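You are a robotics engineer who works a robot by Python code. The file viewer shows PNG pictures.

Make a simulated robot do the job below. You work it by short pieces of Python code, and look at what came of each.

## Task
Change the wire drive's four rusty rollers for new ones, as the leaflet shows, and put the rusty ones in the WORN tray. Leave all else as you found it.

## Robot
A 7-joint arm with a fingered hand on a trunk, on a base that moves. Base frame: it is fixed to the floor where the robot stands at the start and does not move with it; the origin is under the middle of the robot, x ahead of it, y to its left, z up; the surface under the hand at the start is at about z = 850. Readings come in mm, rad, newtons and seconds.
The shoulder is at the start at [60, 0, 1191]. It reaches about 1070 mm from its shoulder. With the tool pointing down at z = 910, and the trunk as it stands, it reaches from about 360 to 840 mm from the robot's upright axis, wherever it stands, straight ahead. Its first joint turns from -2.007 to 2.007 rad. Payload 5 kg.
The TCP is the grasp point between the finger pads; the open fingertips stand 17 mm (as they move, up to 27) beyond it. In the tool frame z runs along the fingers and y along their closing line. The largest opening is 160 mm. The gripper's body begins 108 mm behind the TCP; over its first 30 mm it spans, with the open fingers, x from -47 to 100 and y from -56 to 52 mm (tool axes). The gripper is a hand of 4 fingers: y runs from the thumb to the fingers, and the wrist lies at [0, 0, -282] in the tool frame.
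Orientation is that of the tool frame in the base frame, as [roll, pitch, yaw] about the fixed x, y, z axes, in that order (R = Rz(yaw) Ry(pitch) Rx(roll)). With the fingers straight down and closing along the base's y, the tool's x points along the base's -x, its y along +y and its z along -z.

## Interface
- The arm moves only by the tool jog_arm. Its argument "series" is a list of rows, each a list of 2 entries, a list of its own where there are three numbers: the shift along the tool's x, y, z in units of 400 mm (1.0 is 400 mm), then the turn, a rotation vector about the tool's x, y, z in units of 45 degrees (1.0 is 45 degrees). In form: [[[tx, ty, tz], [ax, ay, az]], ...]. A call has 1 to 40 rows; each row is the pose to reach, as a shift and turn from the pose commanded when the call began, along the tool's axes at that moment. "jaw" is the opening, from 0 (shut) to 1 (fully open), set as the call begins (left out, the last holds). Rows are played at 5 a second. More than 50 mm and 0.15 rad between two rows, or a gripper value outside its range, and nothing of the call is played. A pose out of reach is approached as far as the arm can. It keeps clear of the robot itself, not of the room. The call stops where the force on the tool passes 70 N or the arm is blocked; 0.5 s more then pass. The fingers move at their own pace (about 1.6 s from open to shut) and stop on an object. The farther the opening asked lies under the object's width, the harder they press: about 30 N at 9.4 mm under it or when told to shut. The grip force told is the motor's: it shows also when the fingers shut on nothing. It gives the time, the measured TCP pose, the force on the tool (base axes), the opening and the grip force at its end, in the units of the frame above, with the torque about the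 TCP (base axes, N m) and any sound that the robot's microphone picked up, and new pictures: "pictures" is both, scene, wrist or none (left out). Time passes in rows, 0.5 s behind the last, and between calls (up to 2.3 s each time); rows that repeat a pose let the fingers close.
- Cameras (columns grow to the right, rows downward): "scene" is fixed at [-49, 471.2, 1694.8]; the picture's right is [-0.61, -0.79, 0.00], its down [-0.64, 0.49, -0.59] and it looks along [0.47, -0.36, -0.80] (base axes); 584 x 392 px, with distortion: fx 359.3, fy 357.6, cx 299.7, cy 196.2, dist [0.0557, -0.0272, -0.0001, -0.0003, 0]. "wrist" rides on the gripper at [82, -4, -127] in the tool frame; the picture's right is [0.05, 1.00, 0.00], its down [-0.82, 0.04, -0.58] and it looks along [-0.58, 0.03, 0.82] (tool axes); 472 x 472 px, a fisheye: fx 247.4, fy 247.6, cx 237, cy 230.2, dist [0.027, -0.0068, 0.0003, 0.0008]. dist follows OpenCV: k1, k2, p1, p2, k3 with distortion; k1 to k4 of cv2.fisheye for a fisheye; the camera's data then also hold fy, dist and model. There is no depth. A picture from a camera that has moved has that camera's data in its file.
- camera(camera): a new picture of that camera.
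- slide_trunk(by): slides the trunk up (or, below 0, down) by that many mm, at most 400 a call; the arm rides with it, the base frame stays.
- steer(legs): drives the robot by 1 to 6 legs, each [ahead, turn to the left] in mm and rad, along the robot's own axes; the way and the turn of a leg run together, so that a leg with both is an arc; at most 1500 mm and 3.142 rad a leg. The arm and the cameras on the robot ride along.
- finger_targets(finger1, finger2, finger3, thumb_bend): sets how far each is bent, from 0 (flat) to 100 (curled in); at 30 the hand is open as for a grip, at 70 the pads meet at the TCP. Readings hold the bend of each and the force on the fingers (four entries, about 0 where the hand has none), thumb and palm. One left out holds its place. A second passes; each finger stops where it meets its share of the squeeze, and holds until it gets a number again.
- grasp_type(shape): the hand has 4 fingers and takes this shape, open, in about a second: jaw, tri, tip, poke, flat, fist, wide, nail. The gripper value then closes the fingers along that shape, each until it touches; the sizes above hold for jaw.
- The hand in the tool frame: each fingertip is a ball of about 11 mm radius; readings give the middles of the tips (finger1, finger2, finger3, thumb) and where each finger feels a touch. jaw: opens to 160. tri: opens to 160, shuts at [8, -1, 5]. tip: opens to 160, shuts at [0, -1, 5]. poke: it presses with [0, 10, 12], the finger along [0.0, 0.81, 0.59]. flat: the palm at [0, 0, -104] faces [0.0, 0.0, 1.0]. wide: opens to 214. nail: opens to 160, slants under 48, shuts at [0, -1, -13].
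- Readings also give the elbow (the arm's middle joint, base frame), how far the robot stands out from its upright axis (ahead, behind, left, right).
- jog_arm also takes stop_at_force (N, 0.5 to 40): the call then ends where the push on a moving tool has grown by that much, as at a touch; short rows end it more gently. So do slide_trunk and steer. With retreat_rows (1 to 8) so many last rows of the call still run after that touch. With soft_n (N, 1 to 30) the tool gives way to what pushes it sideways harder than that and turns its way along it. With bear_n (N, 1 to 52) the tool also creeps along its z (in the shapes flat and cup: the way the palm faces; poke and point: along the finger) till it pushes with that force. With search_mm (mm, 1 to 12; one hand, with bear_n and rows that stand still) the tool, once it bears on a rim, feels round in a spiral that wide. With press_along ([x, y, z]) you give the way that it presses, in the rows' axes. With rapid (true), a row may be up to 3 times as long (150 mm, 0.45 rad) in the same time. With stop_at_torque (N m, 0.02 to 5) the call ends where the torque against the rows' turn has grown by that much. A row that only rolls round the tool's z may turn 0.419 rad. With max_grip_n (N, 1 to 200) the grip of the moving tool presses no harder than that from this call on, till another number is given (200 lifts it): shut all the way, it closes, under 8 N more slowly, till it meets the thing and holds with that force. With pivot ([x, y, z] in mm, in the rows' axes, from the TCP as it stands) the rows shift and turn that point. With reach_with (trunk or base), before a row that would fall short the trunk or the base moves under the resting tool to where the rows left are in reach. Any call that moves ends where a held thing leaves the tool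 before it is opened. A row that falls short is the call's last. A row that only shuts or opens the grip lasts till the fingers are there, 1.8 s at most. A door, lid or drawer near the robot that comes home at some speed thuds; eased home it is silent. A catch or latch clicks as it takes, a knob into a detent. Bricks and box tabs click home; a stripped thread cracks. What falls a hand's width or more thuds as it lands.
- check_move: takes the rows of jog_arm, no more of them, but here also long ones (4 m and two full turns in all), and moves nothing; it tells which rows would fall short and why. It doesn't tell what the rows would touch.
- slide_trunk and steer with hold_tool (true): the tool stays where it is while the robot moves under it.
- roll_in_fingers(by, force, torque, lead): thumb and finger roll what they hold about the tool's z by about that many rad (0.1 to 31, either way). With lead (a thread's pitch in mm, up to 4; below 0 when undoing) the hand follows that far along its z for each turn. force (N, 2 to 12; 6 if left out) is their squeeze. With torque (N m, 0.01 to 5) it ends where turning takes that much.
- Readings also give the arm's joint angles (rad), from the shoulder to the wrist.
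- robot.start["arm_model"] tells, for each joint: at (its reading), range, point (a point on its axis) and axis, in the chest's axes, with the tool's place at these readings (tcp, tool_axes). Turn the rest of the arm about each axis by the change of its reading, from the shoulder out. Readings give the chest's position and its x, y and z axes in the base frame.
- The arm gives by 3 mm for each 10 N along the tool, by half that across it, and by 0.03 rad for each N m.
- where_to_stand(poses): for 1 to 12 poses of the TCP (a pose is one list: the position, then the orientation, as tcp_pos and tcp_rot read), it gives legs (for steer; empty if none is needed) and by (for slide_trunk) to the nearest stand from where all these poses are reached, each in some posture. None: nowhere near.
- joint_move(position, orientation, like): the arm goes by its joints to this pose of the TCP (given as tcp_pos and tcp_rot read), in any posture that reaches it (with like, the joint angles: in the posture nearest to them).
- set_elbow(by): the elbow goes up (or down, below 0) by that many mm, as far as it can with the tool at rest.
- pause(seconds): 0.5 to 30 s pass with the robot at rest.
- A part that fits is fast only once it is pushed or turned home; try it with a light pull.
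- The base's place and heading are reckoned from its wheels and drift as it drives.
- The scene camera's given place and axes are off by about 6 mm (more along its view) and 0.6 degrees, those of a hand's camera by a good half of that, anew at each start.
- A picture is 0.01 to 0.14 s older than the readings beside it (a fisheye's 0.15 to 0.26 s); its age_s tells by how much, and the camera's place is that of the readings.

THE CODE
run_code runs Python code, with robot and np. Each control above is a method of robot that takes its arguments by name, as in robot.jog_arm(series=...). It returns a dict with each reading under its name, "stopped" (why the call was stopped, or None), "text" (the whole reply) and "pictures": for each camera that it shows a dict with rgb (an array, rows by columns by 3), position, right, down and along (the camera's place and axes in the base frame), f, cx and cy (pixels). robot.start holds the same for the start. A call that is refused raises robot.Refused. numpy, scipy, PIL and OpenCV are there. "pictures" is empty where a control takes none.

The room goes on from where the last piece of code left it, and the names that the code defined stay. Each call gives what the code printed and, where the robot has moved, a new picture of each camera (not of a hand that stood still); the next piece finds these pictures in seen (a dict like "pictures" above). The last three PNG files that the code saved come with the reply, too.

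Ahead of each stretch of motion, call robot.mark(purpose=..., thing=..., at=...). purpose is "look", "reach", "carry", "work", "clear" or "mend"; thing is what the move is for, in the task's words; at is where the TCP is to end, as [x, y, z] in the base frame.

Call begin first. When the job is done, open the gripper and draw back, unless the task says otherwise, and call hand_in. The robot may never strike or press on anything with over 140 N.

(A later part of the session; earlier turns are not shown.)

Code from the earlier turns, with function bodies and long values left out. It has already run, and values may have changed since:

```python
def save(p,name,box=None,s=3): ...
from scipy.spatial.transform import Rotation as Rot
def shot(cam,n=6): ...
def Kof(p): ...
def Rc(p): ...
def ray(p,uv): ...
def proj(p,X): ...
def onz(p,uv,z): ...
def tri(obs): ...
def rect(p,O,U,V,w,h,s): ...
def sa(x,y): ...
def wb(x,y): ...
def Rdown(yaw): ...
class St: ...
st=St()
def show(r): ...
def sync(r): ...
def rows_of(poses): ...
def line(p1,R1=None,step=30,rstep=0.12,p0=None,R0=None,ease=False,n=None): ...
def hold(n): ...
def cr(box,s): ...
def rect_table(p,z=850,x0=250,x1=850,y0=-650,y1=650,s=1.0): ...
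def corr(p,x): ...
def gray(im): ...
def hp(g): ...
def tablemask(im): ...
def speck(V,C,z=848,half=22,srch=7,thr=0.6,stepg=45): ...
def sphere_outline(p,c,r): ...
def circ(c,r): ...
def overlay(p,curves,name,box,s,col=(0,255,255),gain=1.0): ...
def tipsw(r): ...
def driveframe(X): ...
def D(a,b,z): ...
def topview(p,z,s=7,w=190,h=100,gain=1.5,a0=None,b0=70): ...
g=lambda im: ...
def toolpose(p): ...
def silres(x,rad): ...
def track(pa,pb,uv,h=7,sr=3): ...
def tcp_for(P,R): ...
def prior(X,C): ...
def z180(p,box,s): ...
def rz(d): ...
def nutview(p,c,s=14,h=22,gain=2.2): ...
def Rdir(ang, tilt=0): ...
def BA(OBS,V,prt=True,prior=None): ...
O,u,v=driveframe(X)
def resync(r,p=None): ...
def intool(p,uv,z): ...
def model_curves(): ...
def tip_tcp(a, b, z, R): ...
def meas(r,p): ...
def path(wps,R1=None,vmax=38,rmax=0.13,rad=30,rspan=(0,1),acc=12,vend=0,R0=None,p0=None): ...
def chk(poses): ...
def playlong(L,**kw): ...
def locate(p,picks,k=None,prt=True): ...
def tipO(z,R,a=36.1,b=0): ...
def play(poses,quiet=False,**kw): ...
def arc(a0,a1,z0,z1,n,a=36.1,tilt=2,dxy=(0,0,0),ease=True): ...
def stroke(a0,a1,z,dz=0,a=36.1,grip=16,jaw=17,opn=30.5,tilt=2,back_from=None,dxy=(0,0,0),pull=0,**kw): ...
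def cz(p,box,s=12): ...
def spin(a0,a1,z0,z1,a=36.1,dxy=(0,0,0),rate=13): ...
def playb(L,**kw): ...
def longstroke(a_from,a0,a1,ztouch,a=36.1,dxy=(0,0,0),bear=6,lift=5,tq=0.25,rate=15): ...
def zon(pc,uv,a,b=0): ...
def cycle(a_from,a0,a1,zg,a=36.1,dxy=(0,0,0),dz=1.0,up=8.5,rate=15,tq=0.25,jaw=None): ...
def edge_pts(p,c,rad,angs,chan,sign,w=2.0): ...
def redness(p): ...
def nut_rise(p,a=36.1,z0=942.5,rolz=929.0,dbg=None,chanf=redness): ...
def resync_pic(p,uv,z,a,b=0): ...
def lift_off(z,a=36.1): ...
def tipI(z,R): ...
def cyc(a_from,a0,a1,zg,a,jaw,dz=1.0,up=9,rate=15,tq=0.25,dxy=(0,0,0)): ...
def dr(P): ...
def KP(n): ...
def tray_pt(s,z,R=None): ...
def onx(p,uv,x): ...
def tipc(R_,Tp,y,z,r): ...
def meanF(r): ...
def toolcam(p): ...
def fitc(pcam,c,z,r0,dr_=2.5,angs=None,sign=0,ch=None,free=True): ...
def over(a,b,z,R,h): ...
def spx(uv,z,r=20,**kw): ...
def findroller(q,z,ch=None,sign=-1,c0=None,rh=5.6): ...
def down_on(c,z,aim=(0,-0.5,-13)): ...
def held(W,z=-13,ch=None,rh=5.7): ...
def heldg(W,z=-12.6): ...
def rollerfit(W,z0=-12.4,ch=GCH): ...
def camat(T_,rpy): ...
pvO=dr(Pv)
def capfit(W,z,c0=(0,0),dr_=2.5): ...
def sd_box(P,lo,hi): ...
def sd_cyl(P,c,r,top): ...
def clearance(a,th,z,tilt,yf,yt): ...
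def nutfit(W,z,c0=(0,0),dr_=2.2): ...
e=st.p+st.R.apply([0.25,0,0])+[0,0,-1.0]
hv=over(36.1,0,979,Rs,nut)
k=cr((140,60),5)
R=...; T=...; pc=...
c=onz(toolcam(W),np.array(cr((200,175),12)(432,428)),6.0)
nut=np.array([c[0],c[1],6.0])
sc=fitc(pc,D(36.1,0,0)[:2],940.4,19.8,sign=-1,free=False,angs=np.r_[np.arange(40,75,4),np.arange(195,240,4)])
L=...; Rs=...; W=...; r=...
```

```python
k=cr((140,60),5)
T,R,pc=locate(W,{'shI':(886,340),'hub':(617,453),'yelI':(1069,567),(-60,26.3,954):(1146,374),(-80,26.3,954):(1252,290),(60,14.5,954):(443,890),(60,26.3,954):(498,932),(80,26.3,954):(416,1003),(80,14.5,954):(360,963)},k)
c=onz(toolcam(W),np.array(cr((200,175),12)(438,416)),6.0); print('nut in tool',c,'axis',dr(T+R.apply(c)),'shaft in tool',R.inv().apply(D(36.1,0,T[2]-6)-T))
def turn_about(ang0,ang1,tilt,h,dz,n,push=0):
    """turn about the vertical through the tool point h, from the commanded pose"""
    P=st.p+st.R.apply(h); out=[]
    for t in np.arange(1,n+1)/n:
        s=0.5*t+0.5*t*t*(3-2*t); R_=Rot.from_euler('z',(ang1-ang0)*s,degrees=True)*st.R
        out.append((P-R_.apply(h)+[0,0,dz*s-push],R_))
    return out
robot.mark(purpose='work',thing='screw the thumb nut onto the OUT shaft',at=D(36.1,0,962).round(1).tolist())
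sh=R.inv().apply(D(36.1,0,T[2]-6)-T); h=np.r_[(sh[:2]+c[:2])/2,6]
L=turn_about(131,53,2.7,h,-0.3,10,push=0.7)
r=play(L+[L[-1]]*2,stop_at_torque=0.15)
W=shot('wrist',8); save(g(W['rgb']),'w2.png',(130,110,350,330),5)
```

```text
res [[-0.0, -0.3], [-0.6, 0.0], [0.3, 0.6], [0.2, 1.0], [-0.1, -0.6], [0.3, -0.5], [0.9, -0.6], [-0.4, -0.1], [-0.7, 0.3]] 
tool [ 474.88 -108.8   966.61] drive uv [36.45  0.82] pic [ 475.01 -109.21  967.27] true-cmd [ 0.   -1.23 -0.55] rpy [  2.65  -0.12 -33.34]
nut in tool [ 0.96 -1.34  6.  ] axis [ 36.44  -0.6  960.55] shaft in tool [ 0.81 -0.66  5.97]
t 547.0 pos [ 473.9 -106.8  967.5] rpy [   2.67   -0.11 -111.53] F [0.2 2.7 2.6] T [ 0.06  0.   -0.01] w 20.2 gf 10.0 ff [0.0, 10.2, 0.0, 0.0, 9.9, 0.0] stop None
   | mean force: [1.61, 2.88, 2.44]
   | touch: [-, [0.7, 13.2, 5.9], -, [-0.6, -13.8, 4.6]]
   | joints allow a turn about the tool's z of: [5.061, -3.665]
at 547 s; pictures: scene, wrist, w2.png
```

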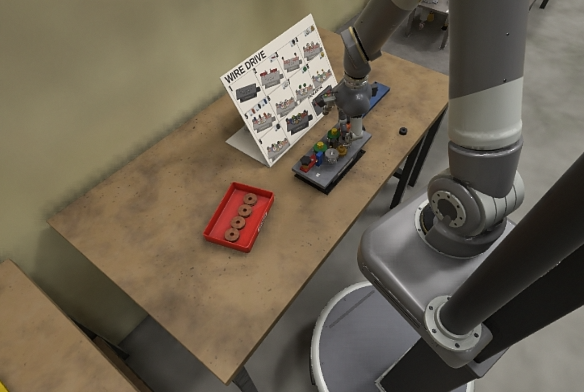

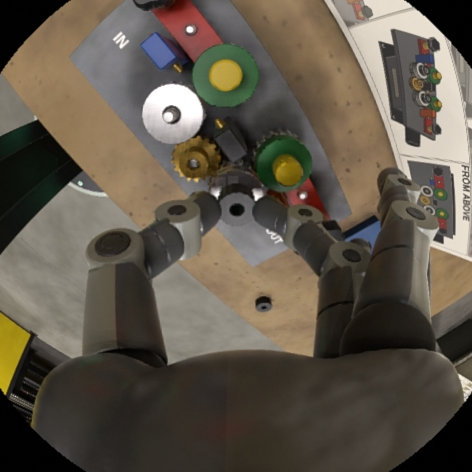

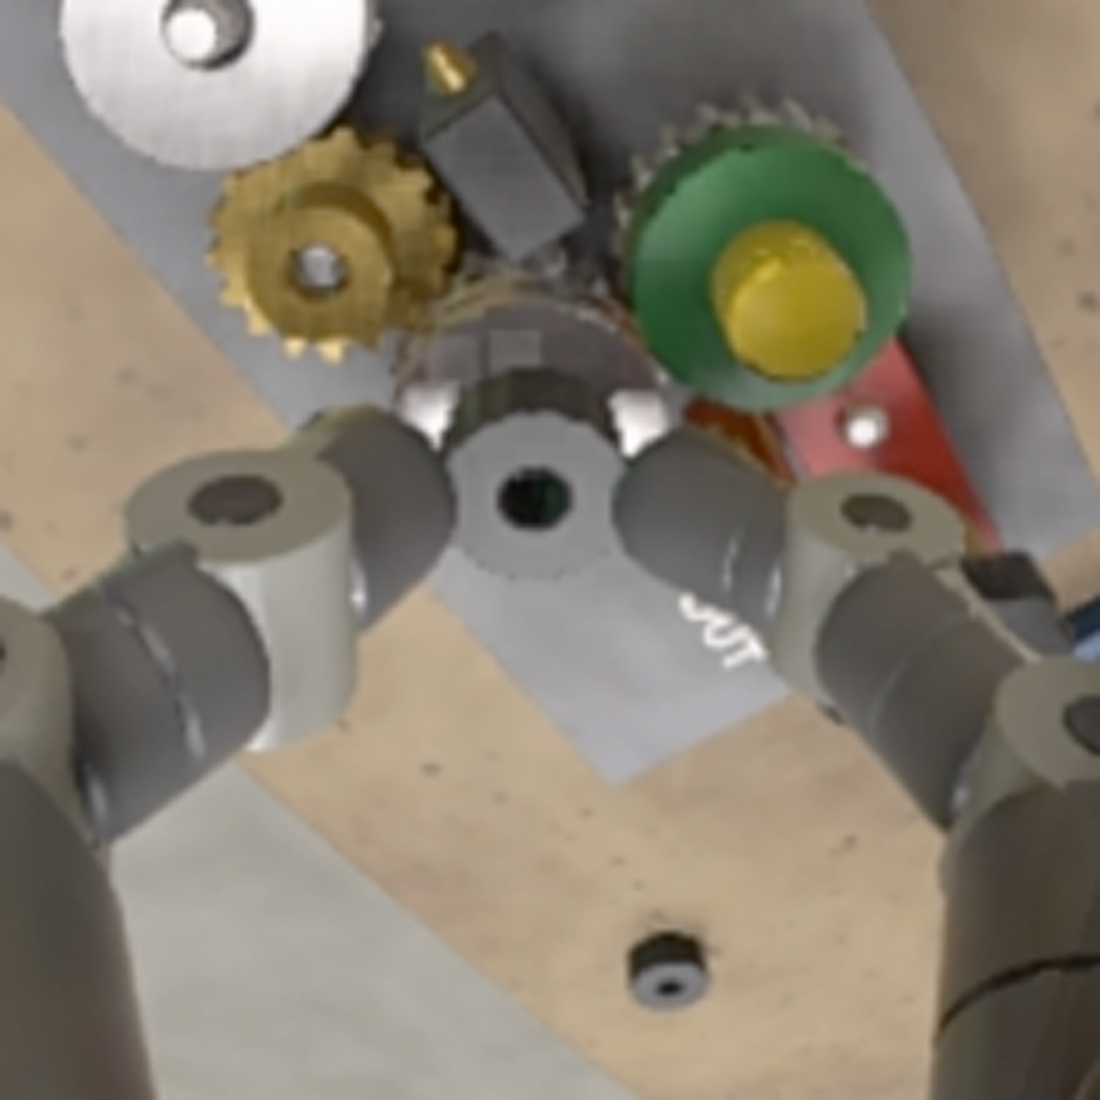

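```python
k=cr((130,110),5)
T,R,pc=locate(W,{'shI':(190,32),'hub':(318,270),'yelO':(798,320),tuple(pvO):(862,426),(-10,14.5,954):(425,149),(-10,26.3,954):(497,97),(10,26.3,954):(586,213),(10,14.5,954):(514,264),'pON':(617,784)},k)
Fm=meanF(r); off=(T-st.p)-Fm*np.array([.15,.15,.3]); print('offset',off)
st.p=st.p+off
e=st.p+[0,0,1]
r=play([(e,st.R)]*2+line(e+[0,0,7],p0=e,n=1)+line(e+[0,0,15],p0=e+[0,0,7],n=1),jaw=28/160,quiet=True)
L=spin(53,205,st.p[2],981,a=36.1,rate=20)
R_end=L[-1][1]
# take the tilt out over the first rows
L=[(p_,R_*Rot.from_euler('x',-2.7*max(0,1-(i+1)/4),degrees=True)) for i,(p_,R_) in enumerate(L)]
chk(L)
r=play(L+[L[-1]]*2,jaw=16/160,max_grip_n=12)
W=shot('wrist',8); save(g(W['rgb']),'w2.png',(130,120,400,330),5); print(r['fingertips'])
```

```text
res [[0.6, 1.3], [0.7, 1.2], [-0.1, -0.4], [0.4, -0.0], [-1.8, -1.3], [0.2, -2.2], [1.2, 0.9], [-0.3, 1.0], [-0.9, -0.6]] 
tool [ 474.51 -108.37  968.35] drive uv [35.94  0.57] pic [ 474.21 -108.65  966.41] true-cmd [0.42 0.39 2.19] rpy [   2.58   -0.13 -111.25]
offset [ 0.18 -0.04  1.46]
t 548.3 pos [ 473.8 -108.6  982. ] F [-0.1  0.1 -0.2] Tz -0.01 w 27.8 ff [0.1, 0.1, 0.0, 0.1, 0.0, 0.0] None None []
check: every row is in reach
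fingertips at the last pose, as now bent (base frame): [[379.0, -45.0, 984.0], [458.0, -91.0, 974.0], [421.0, -2.0, 987.0], [491.0, -129.0, 976.0]]
t 550.8 pos [ 473.9 -110.2  979.6] rpy [-0.38  0.23 41.  ] F [-0.3  0.6 -0.5] T [-0.02  0.01 -0.05] w 17.0 gf 0.1 ff [0.1, 0.1, 0.1, 0.1, 0.0, 0.0] stop None
   | mean force: [0.12, -0.33, 0.02]
   | joints allow a turn about the tool's z of: [6.283, -0.873]
[[30.4, 124.1, -15.1], [0.2, 17.3, 5.6], [-30.2, 125.4, -14.1], [0.3, -20.3, 3.9]]
at 551 s; pictures: scene, wrist, w2.png
```

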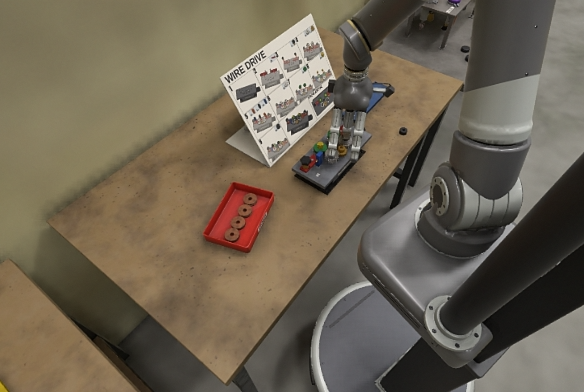

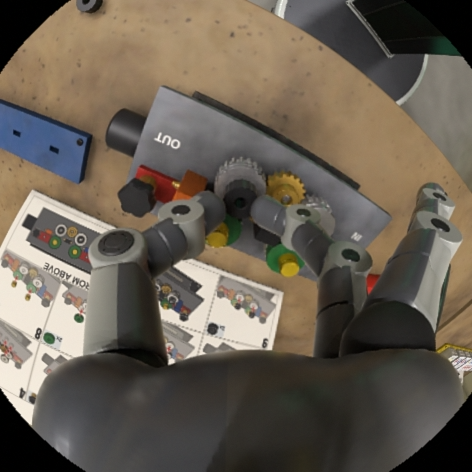

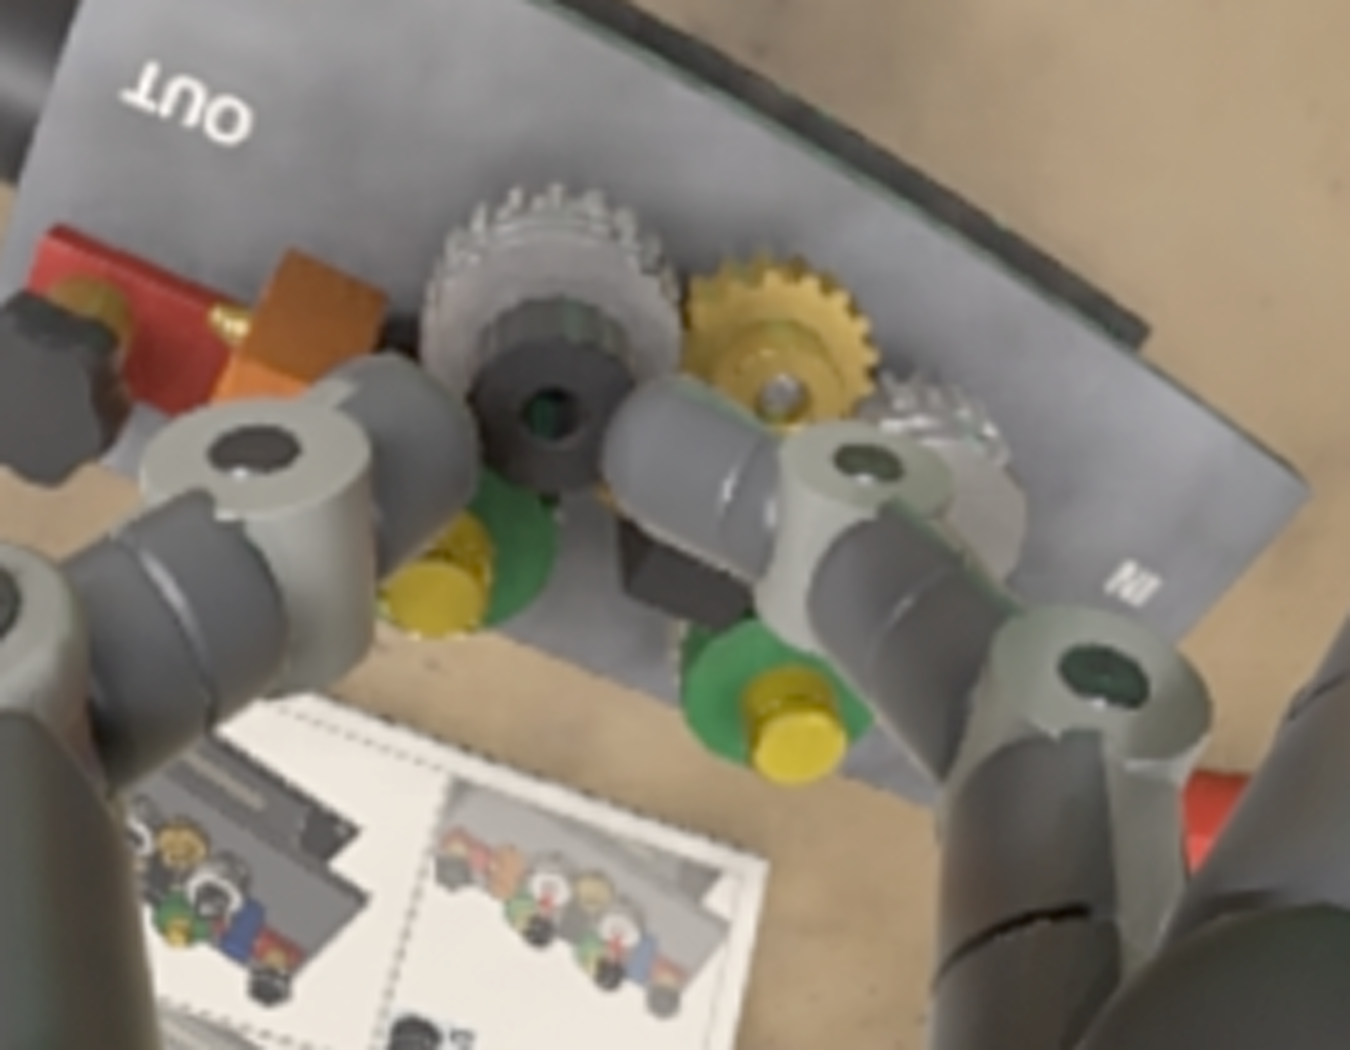

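```python
k=cr((130,120),5)
T,R,pc=locate(W,{'OUT':(188,103),'IN':(1134,583),'yelO':(434,600),'yelI':(797,745),'hub':(781,398),'pIN':(1308,490),(80,14.5,954):(234,358)},k)
print('nut top',zon(pc,k(551,414),36.1), dr(onz(pc,np.array(k(551,414)),960.2)))
Wref=dict(W); pcref=pc
im=overlay(pc,[circ(D(36.1,0,960.2),12.7),circ(D(36.1,0,960.2),4.8),circ(D(36.1,0,945.7),12.7),circ(D(36.1,0,940.4),19.9)],'ov.png',(195,145,285,235),12,gain=2)
```

```text
res [[0.4, 0.5], [-0.4, -0.2], [-0.5, -0.3], [0.1, 0.4], [-0.1, 0.6], [0.7, 0.0], [-0.0, -0.9]] 
tool [ 473.19 -111.07  979.63] drive uv [38.19 -1.42] pic [ 473.08 -110.24  979.63] true-cmd [-0.81 -2.39 -1.37] rpy [-0.09 -0.06 40.78]
nut top 958.804715172322 [ 36.48  -0.68 960.2 ]
at 551 s; pictures: ov.png
```

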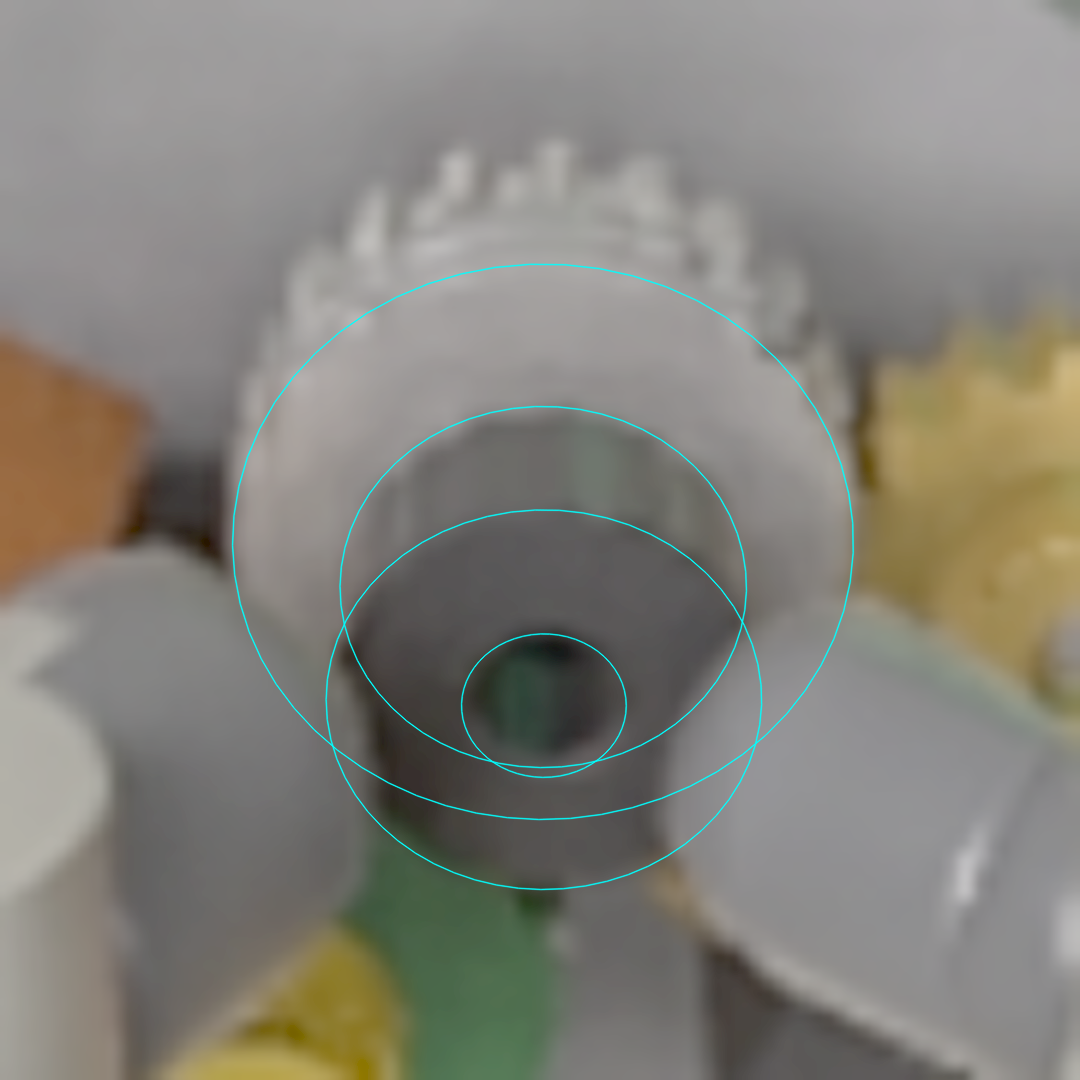

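```python
err205=np.r_[(T-st.p)[:2],0]; zoff=(T-st.p)[2]
ERR={205:err205,53:np.zeros(3),-110:np.zeros(3)}
def errat(th):
    ks=sorted(ERR); return np.array([np.interp(th,ks,[ERR[k_][i] for k_ in ks]) for i in range(3)])
def spin2(a0,a1,z0,z1,a,rate=15):
    n=int(np.ceil(abs(a1-a0)/rate))+2
    w=np.minimum(1,np.minimum(np.arange(1,n+1),np.arange(n,0,-1))/3.); s=np.cumsum(w)/w.sum()
    return [(D(a,0,z0+(z1-z0)*x)-errat(a0+(a1-a0)*x),Rdir(a0+(a1-a0)*x,0)) for x in s]
def seat(a,th,zg,n=3):
    e=D(a,0,zg)-errat(th); R_=Rdir(th,0); p1=np.r_[e[:2],zg+(st.p[2]-zg)*0.55]
    return [(p1,R_),(e+[0,0,1.5],R_),(e,R_),(e,R_)]
r=play(seat(36.1,205,972.0),quiet=True); print(r['fingertips'])
ok=r['finger forces'][1]>2 and r['finger forces'][4]>2
if ok:
    S_=spin2(205,-110,972.0,970.9,36.1)
    r=play(S_+[S_[-1]]*2,stop_at_torque=0.2)
W=shot('wrist',8); save(g(W['rgb']),'w2.png',(110,100,370,340),5)
```

```text
t 551.7 pos [ 473.4 -105.8  973.9] F [0.1 1.1 3.7] Tz -0.01 w 17.5 ff [0.1, 3.1, 0.0, 0.0, 1.2, 0.1] [None, [-0.2, 12.6, 12.1], None, [-0.3, -13.1, 12.1]] None []
[[30.4, 124.1, -15.1], [0.2, 17.3, 5.6], [-30.2, 125.4, -14.1], [0.3, -20.3, 3.9]]
at 552 s; pictures: scene, wrist, w2.png
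```

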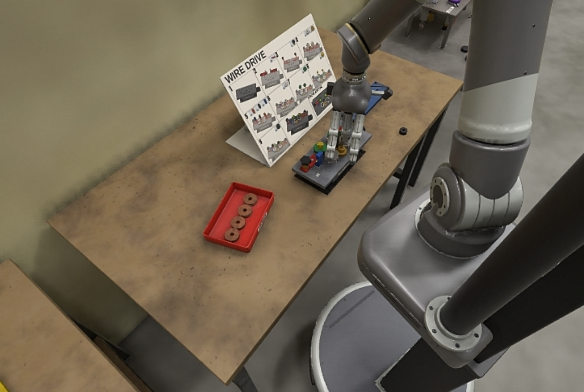

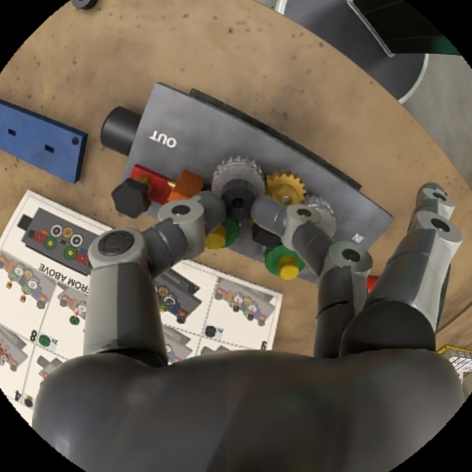

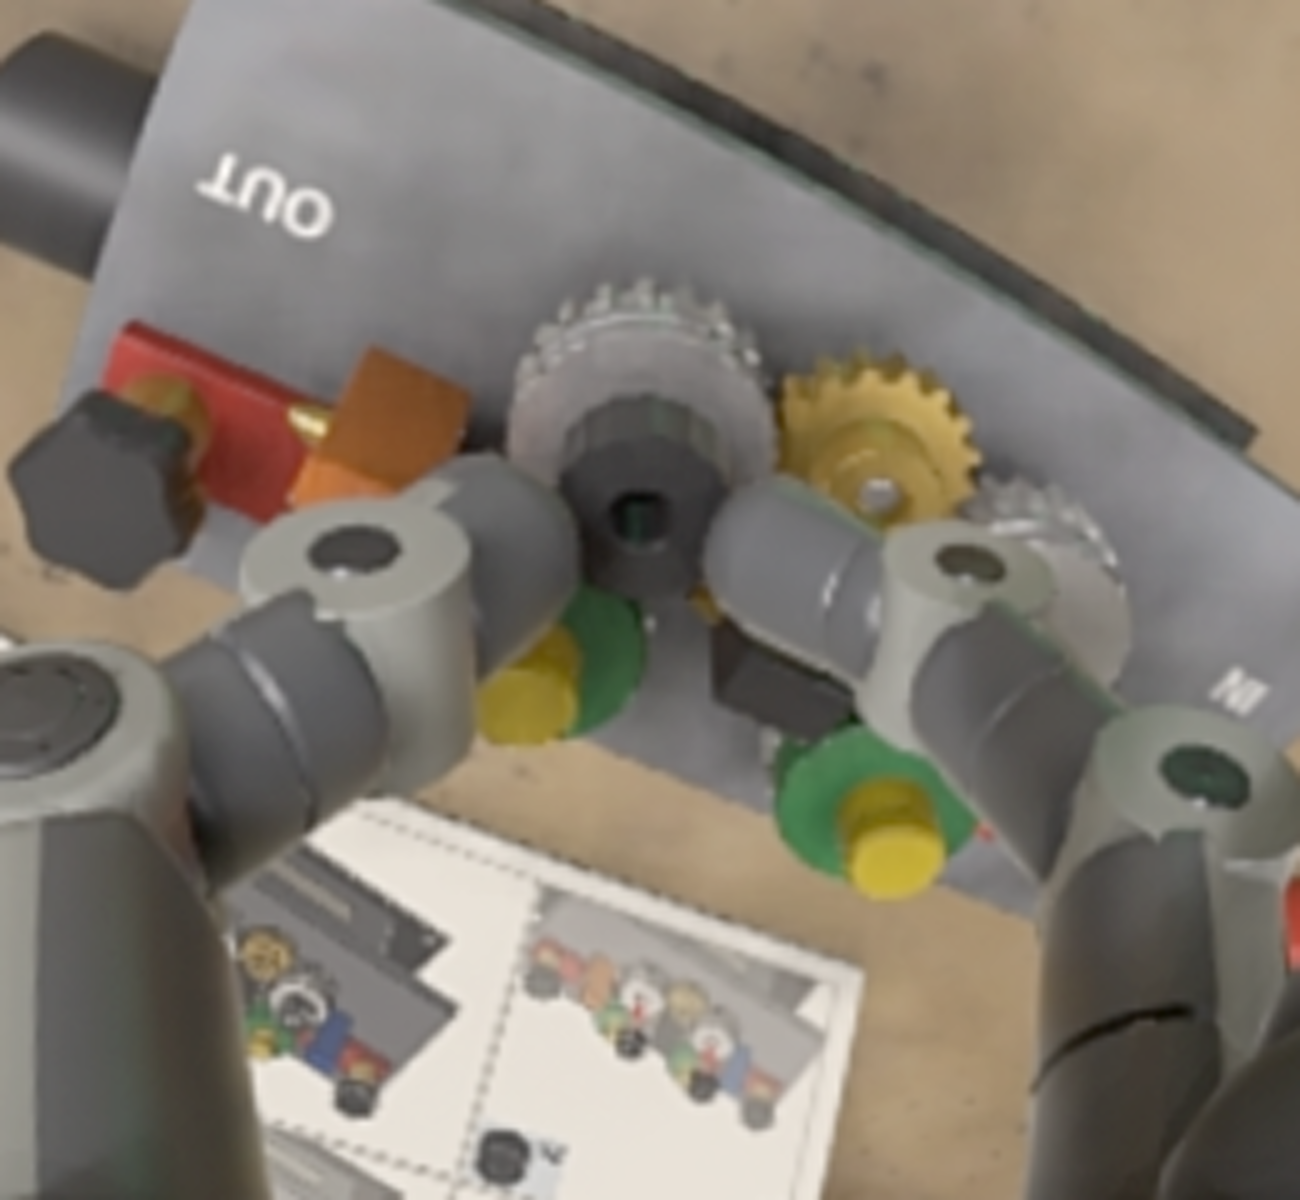

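```python
print(onz(toolcam(W),np.array(cr((110,100),5)(641,517)),12.8))
S_=spin2(205,-110,970.6,969.5,36.1)
S_=[(D(36.1,0,970.6)-errat(205),Rdir(205,0))]+S_
r=play(S_+[S_[-1]]*2,stop_at_torque=0.2); print(r['fingertips'])
W=shot('wrist',8); save(g(W['rgb']),'w2.png',(110,70,370,310),5)
```

```text
[ 1.8  -0.26 12.8 ]
t 557.2 pos [ 474.3 -107.7  970.1] rpy [-0.32  0.06 86.15] F [-1.2  3.1  9.2] T [0.05 0.   0.03] w 15.1 gf 0.0 ff [0.0, 6.4, 0.0, 0.0, 6.0, 0.1] stop None
   | mean force: [-0.74, 4.36, 8.72]
   | touch: [-, [0.3, 13.8, 10.7], -, [1.9, -12.3, 11.3]]
   | joints allow a turn about the tool's z of: [2.269, -6.283]
[[30.4, 124.1, -15.1], [-0.2, 20.6, 6.8], [-30.2, 125.4, -14.1], [0.2, -19.7, 3.9]]
at 557 s; pictures: scene, wrist, w2.png
```

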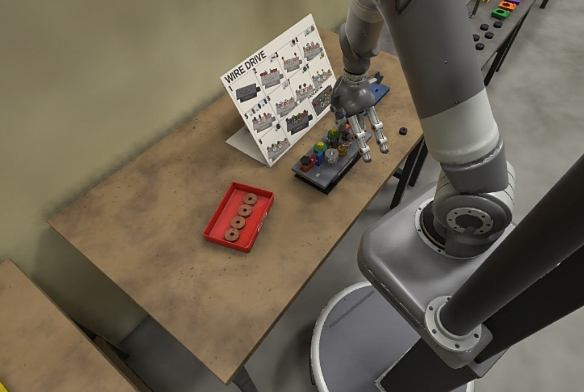

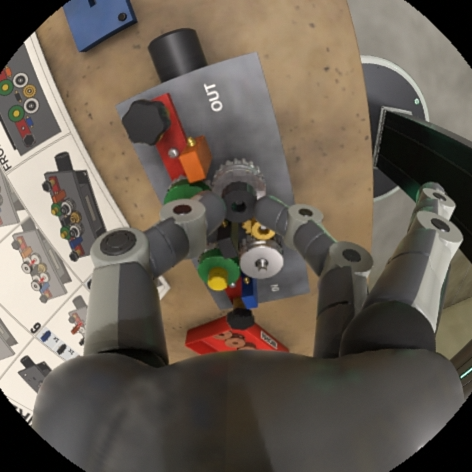

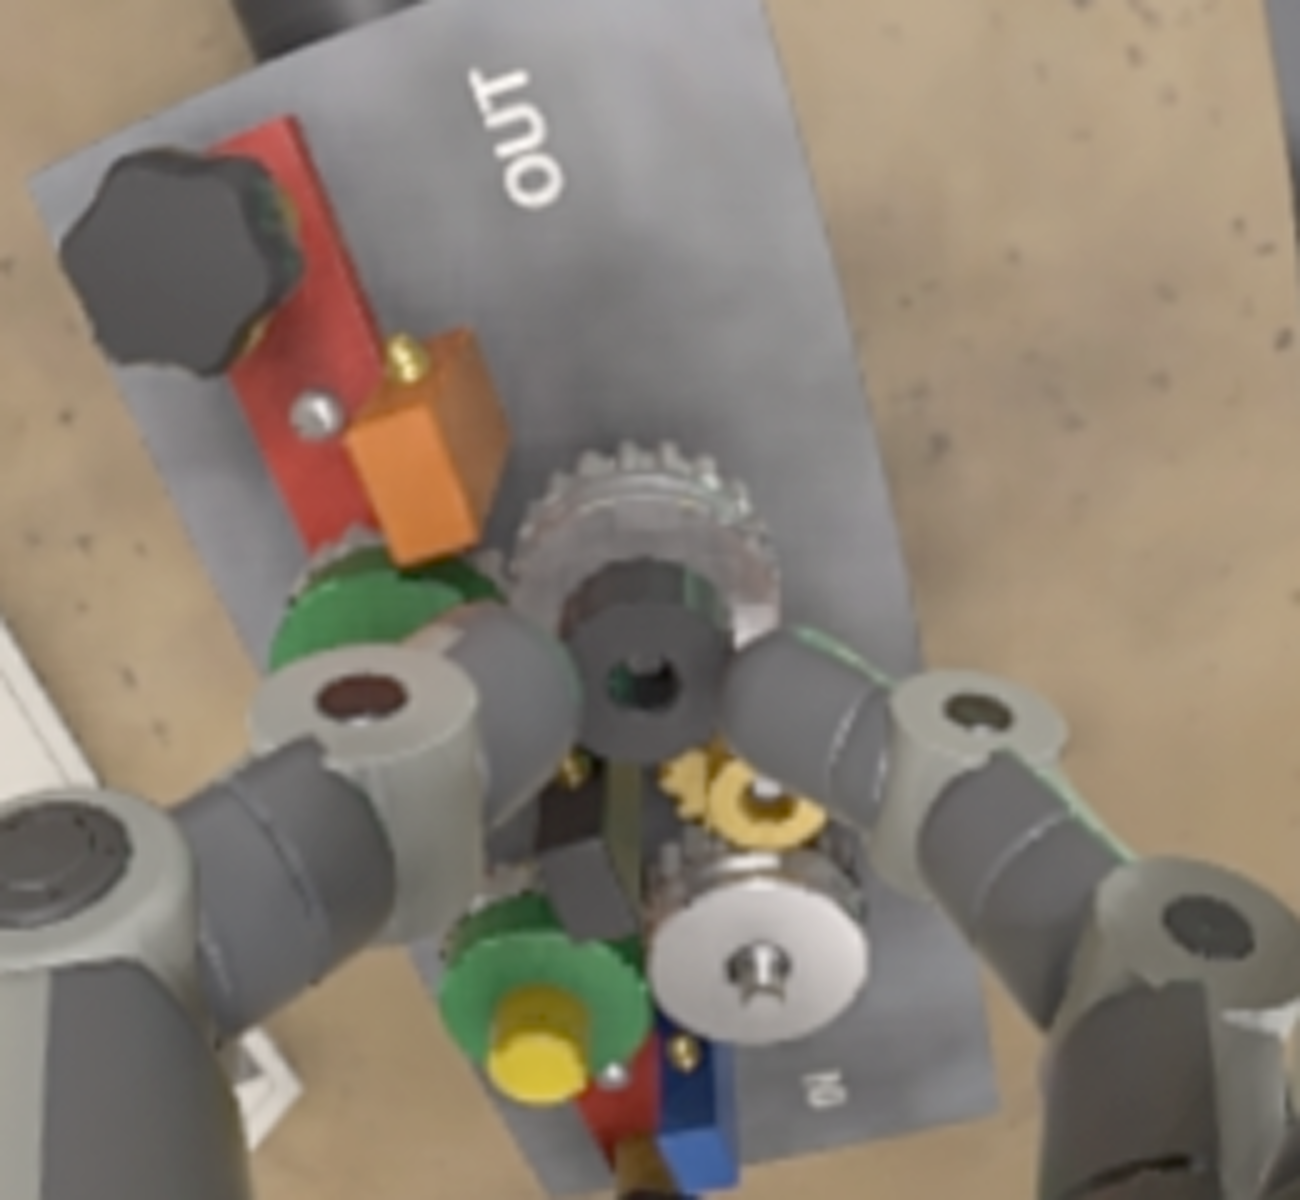

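```python
k=cr((110,70),5)
T,R,pc=locate(W,{'OUT':(517,138),'IN':(822,1089),tuple(pvO):(316,414),'yelI':(537,1067),'hub':(766,802),(-36.1,0,940.4):(759,965),(80,26.3,954):(346,431),(80,14.5,954):(426,403),(60,26.3,954):(401,567),(60,14.5,954):(478,543)},k)
print('nut top',zon(pc,k(644,681),36.1),'shaft in tool',R.inv().apply(D(36.1,0,959)-T))
im=overlay(pc,[circ(D(36.1,0,959),12.3),circ(D(36.1,0,959),4.4),circ(D(36.1,0,944.5),12.3),circ(D(36.1,0,940.4),19.9)],'ov.png',(195,145,285,235),12,gain=2)
```

```text
res [[0.6, 0.4], [0.4, 0.3], [-0.5, -0.1], [-0.1, 0.1], [-0.1, -1.4], [-0.4, 0.6], [-0.8, 0.2], [0.3, 0.1], [-0.3, 0.0], [0.8, -0.1]] 
tool [ 473.74 -109.14  970.83] drive uv [36.47 -0.37] pic [ 474.74 -109.1   970.2 ] true-cmd [-0.26 -0.46  1.33] rpy [-0.3  -0.21 86.24]
nut top 957.9121540092435 shaft in tool [-0.43 -0.16 11.83]
at 557 s; pictures: ov.png
```

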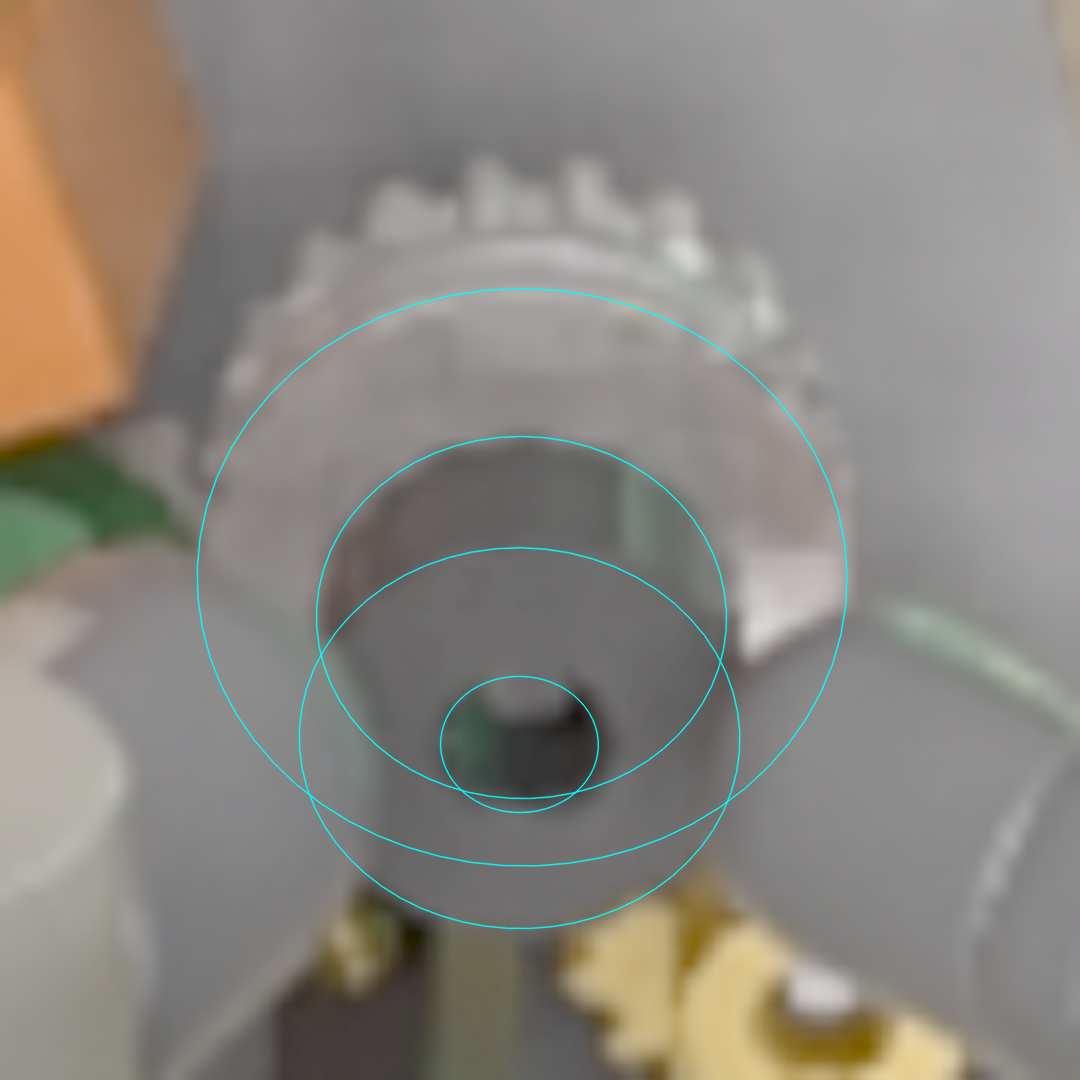

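```python
ERR={205:err205*0.7,53:np.array([0,-0.3,0]),-110:np.array([0,-1.0,0])}
def wedge(a,th_from,zg,jaw,dz=-1.05,tq=0.2,a0=205,a1=-110,up=8.5):
    r=play(line(np.r_[st.p[:2],zg+up],n=2),quiet=True,jaw=(jaw+4.5)/160)
    L=spin2(th_from,a0,st.p[2],zg+up,a,rate=21)
    e,R_=L[-1]; L+=[(e-[0,0,up*f_],R_) for f_ in(0.5,0.85,1.0)]
    r=play(L,quiet=True,jaw=jaw/160,max_grip_n=12)
    S_=spin2(a0,a1,zg,zg+dz,a)
    r=play(S_+[S_[-1]],stop_at_torque=tq,quiet=True)
    return r
r=wedge(36.1,-110,969.8,16)
if not r['stopped']: r=wedge(36.1,-110,969.1,14.5)
print(r['fingertips'],meanF(r))
W=shot('wrist',8); save(g(W['rgb']),'w2.png',(110,70,370,310),5)
```

```text
t 558.1 pos [ 473.8 -108.6  978.1] F [ 0.2 -0.1 -0.1] Tz 0.0 w 20.2 ff [0.0, 0.0, 0.0, 0.1, 0.0, 0.1] None None []
t 562.6 pos [ 474.  -107.3  973.5] F [-0.5  2.3 10.2] Tz -0.01 w 18.1 ff [0.0, 10.0, 0.0, 0.1, 1.7, 0.0] [None, [0.9, 13.4, 13.2], None, [-0.8, -12.7, 13.2]] None []
t 567.9 pos [ 473.  -108.6  972. ] F [-1.5  2.8  9.5] Tz 0.05 w 18.6 ff [0.0, 8.3, 0.0, 0.0, 3.9, 0.0] [None, [-0.2, 12.2, 12.5], None, [0.6, -13.4, 11.5]] None []
t 568.8 pos [ 473.9 -108.5  977.4] F [-0.6 -0.2  0.6] Tz 0.02 w 17.9 ff [0.0, 0.0, 0.1, 0.2, 0.0, 0.0] None None []
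t 573.3 pos [ 474.3 -106.5  971.6] F [-3.2  0.9 12.9] Tz 0.03 w 17.0 ff [0.0, 12.7, 0.0, 0.0, 0.7, 0.0] [None, [-0.4, 13.2, 13.9], None, [0.4, -12.9, 13.8]] None []
t 578.6 pos [ 473.3 -107.   971.7] F [-3.2  1.6 12.5] Tz -0.02 w 15.0 ff [0.1, 10.5, 0.0, 0.0, 7.4, 0.0] [None, [-1.0, 11.9, 14.8], None, [0.2, -14.0, 14.4]] None []
[[29.4, 106.3, -0.7], [-0.1, 14.9, 4.0], [-30.3, 107.2, -1.7], [0.6, -12.7, 2.0]] [-3.2  1.6 12.5]
at 579 s; pictures: scene, wrist, w2.png
```

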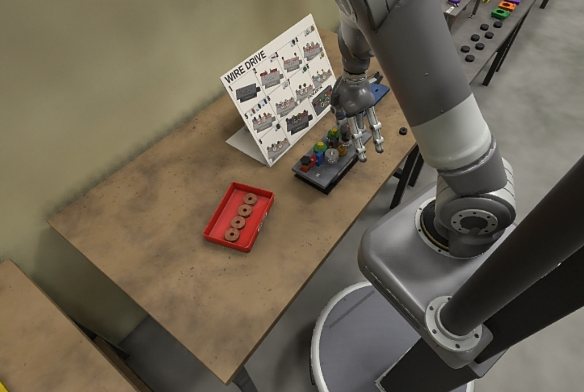

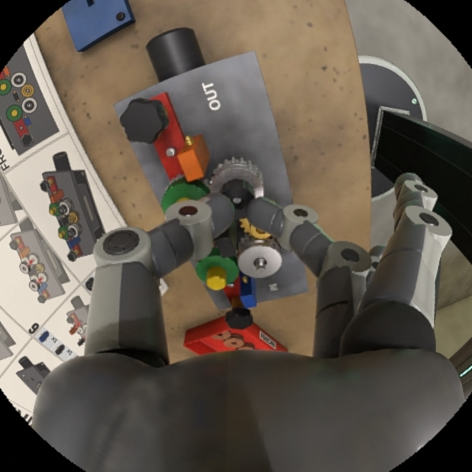

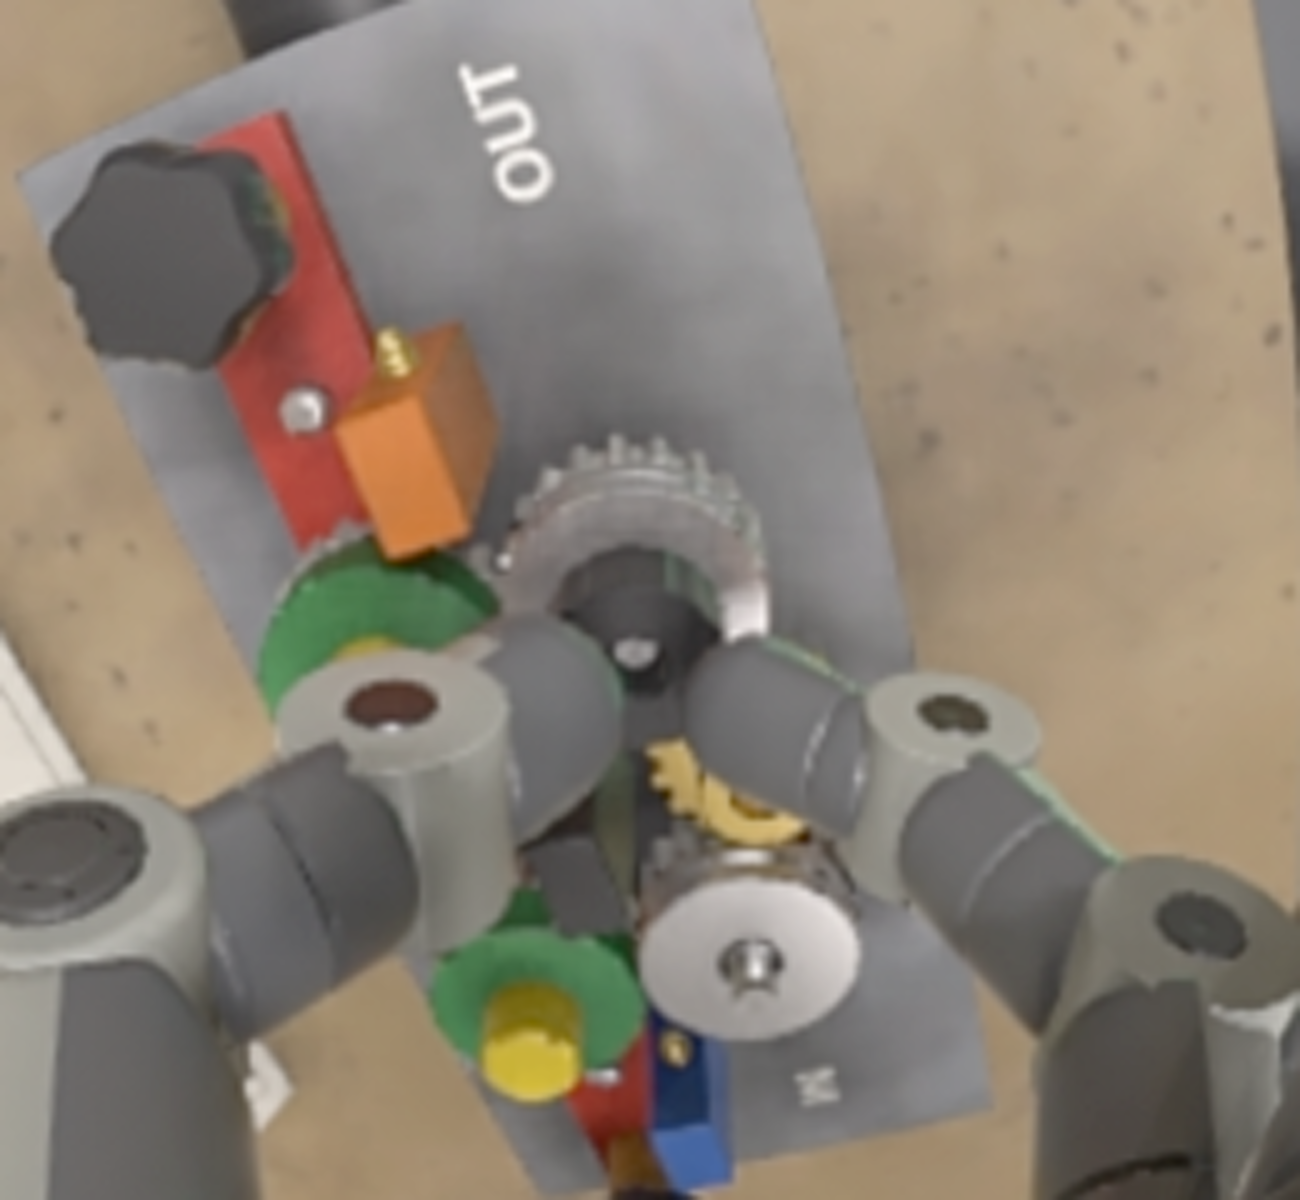

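```python
k=cr((110,70),5)
T,R,pc=locate(W,{'OUT':(506,133),'IN':(816,1085),tuple(pvO):(304,411),'yelI':(531,1063),(-36.1,0,940.4):(750,961),(80,26.3,954):(336,424),(80,14.5,954):(417,396),(60,26.3,954):(391,561),(60,14.5,954):(470,537)},k)
for zt_ in(956.8,):
    im=overlay(pc,[circ(D(36.1,0,zt_),12.3),circ(D(36.1,0,zt_),4.4),circ(D(36.1,0,zt_-14.5),12.3),circ(D(36.1,0,940.4),19.9)],'ov.png',(195,145,285,235),12,gain=2)
print(st.last['text'])
```

```text
res [[0.4, 0.6], [0.3, 0.2], [-0.1, -0.3], [-0.2, -0.0], [-0.0, 0.1], [-0.7, 0.3], [0.1, 0.0], [-0.1, -0.2], [0.5, -0.5]] 
tool [ 472.63 -108.24  971.77] drive uv [35.31 -1.2 ] pic [ 474.99 -107.97  971.03] true-cmd [-1.37 -0.56  3.72] rpy [ 0.26  0.05 86.14]
time_s: 578.6
tcp_pos: [473.3, -107.0, 971.7]
tcp_rot: [3.136, -0.002, -1.637]
contact_force: [-3.2, 1.6, 12.5]
ft_torque: [0.06, 0.03, -0.02]
width: 15.0
gripper_force: 4.6
shape: tip
bend: [18.0, 69.0, 15.0, 68.0]
finger forces: [0.1, 10.5, 0.0, 0.0, 7.4, 0.0]
fingertips: [[29.4, 106.3, -0.7], [-0.1, 14.9, 4.0], [-30.3, 107.2, -1.7], [0.6, -12.7, 2.0]]
touch: [-, [-1.0, 11.9, 14.8], -, [0.2, -14.0, 14.4]]
joint angles: [-0.635, 0.565, -1.038, 2.175, 0.456, 0.923, 2.103]
elbow: [260.1, 106.7, 1507.5]
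joints allow a turn about the tool's z of: [2.269, -6.283]
trunk travel left (down, up): [-801.0, 189.0]
robot x, y, heading: [-0.8, -3.0, 0.0]
stands out: [548.0, 302.0, 345.0, 345.0]
chest position: [-1.1, -0.3, 1191.4]
chest axes: [[1.0, 0.0, 0.0008], [0.0, 1.0, -0.0003], [-0.0008, 0.0003, 1.0]]
at 579 s; pictures: ov.png
```

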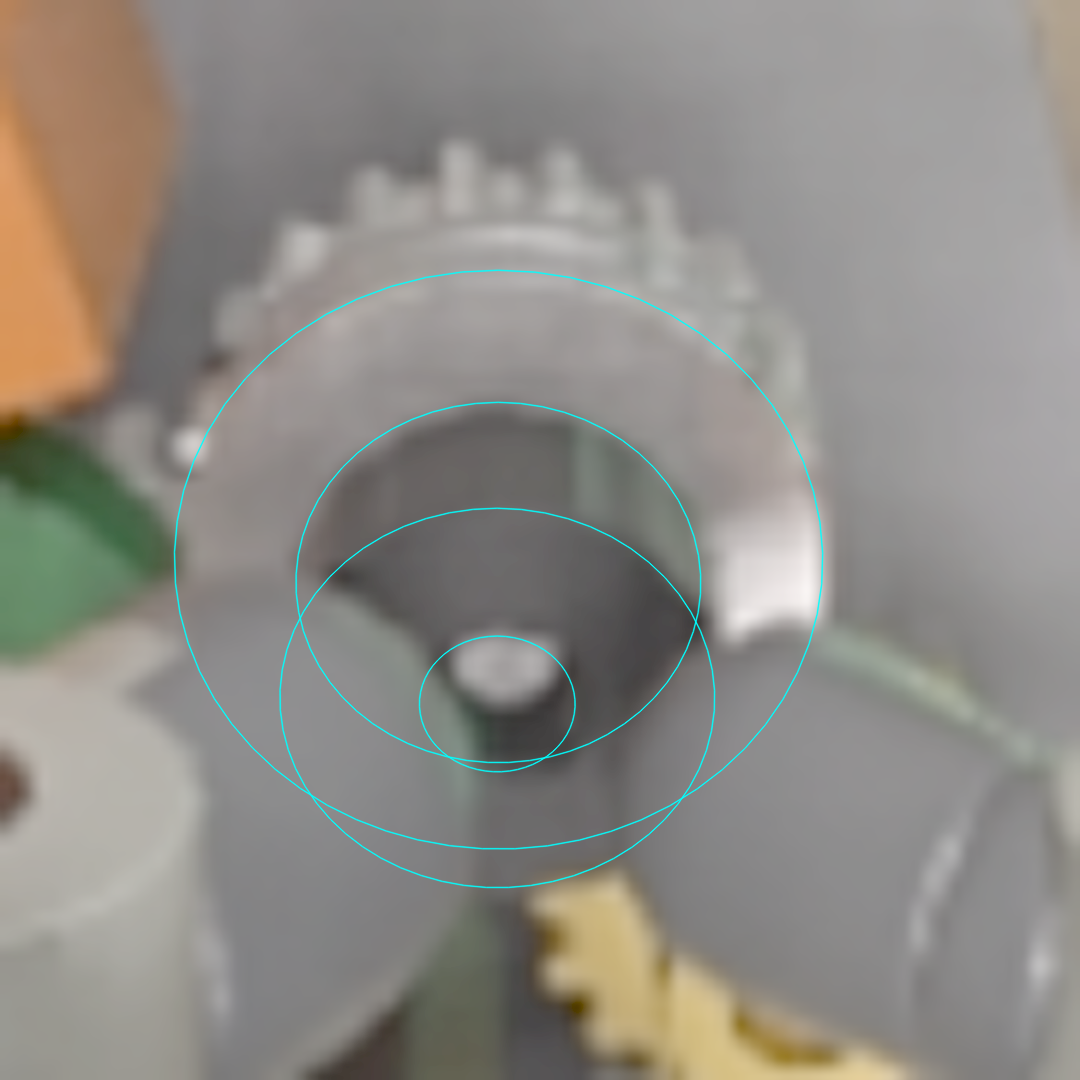

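```python
r=wedge(36.1,-110,968.4,15,tq=0.1)
if not r['stopped']: r=wedge(36.1,-110,967.4,15,tq=0.09)
def theta(R_): 
    y=R_.apply([0,1,0]); return np.degrees(np.arctan2(y@v,y@u))
print(r['fingertips'],meanF(r),theta(st.R))
W=shot('wrist',8); save(g(W['rgb']),'w2.png',(110,70,370,310),5)
```

```text
t 579.5 pos [ 472.9 -107.4  976.8] F [-0.7 -0.6 -0.3] Tz 0.0 w 18.9 ff [0.0, 0.1, 0.0, 0.0, 0.0, 0.0] None None []
t 584.0 pos [ 474.8 -106.   970.2] F [-1.5 -0.5  6.8] Tz -0.01 w 18.0 ff [0.0, 6.1, 0.1, 0.0, 3.9, 0.0] [None, [0.2, 12.3, 11.4], None, [-1.7, -13.1, 11.9]] None []
t 589.3 pos [ 473.4 -105.7  970.2] F [-1.9  1.4 10. ] Tz -0.01 w 16.9 ff [0.1, 8.4, 0.1, 0.0, 4.0, 0.0] [None, [-0.6, 12.4, 13.5], None, [-0.6, -12.8, 12.8]] None []
t 590.1 pos [ 473.2 -108.2  975.2] F [0.4 0.6 0.2] Tz 0.03 w 18.5 ff [0.0, 0.1, 0.0, 0.0, 0.0, 0.0] None None []
t 594.3 pos [ 473.2 -107.3  970.5] F [-1.1  0.8  7.4] Tz -0.04 w 17.0 ff [0.1, 4.7, 0.1, 0.0, 1.9, 0.0] [None, [0.8, 13.2, 12.3], None, [0.3, -12.3, 12.9]] None []
t 599.7 pos [ 474.3 -108.4  968. ] F [-1.1 -0.3  3.5] Tz 0.03 w 14.8 ff [0.1, 3.6, 0.0, 0.1, 2.7, 0.1] [None, [-2.0, 11.5, 13.2], None, [-0.2, -12.8, 13.3]] stopped in row 24: the torque grew by the amount asked; the commanded pose is now the measured one []
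[[30.0, 123.9, -15.1], [-0.3, 17.6, 5.9], [-30.2, 124.0, -14.9], [0.1, -18.5, 4.3]] [-1.1 -0.3  3.5] -109.00000000000001
at 600 s; pictures: scene, wrist, w2.png
```

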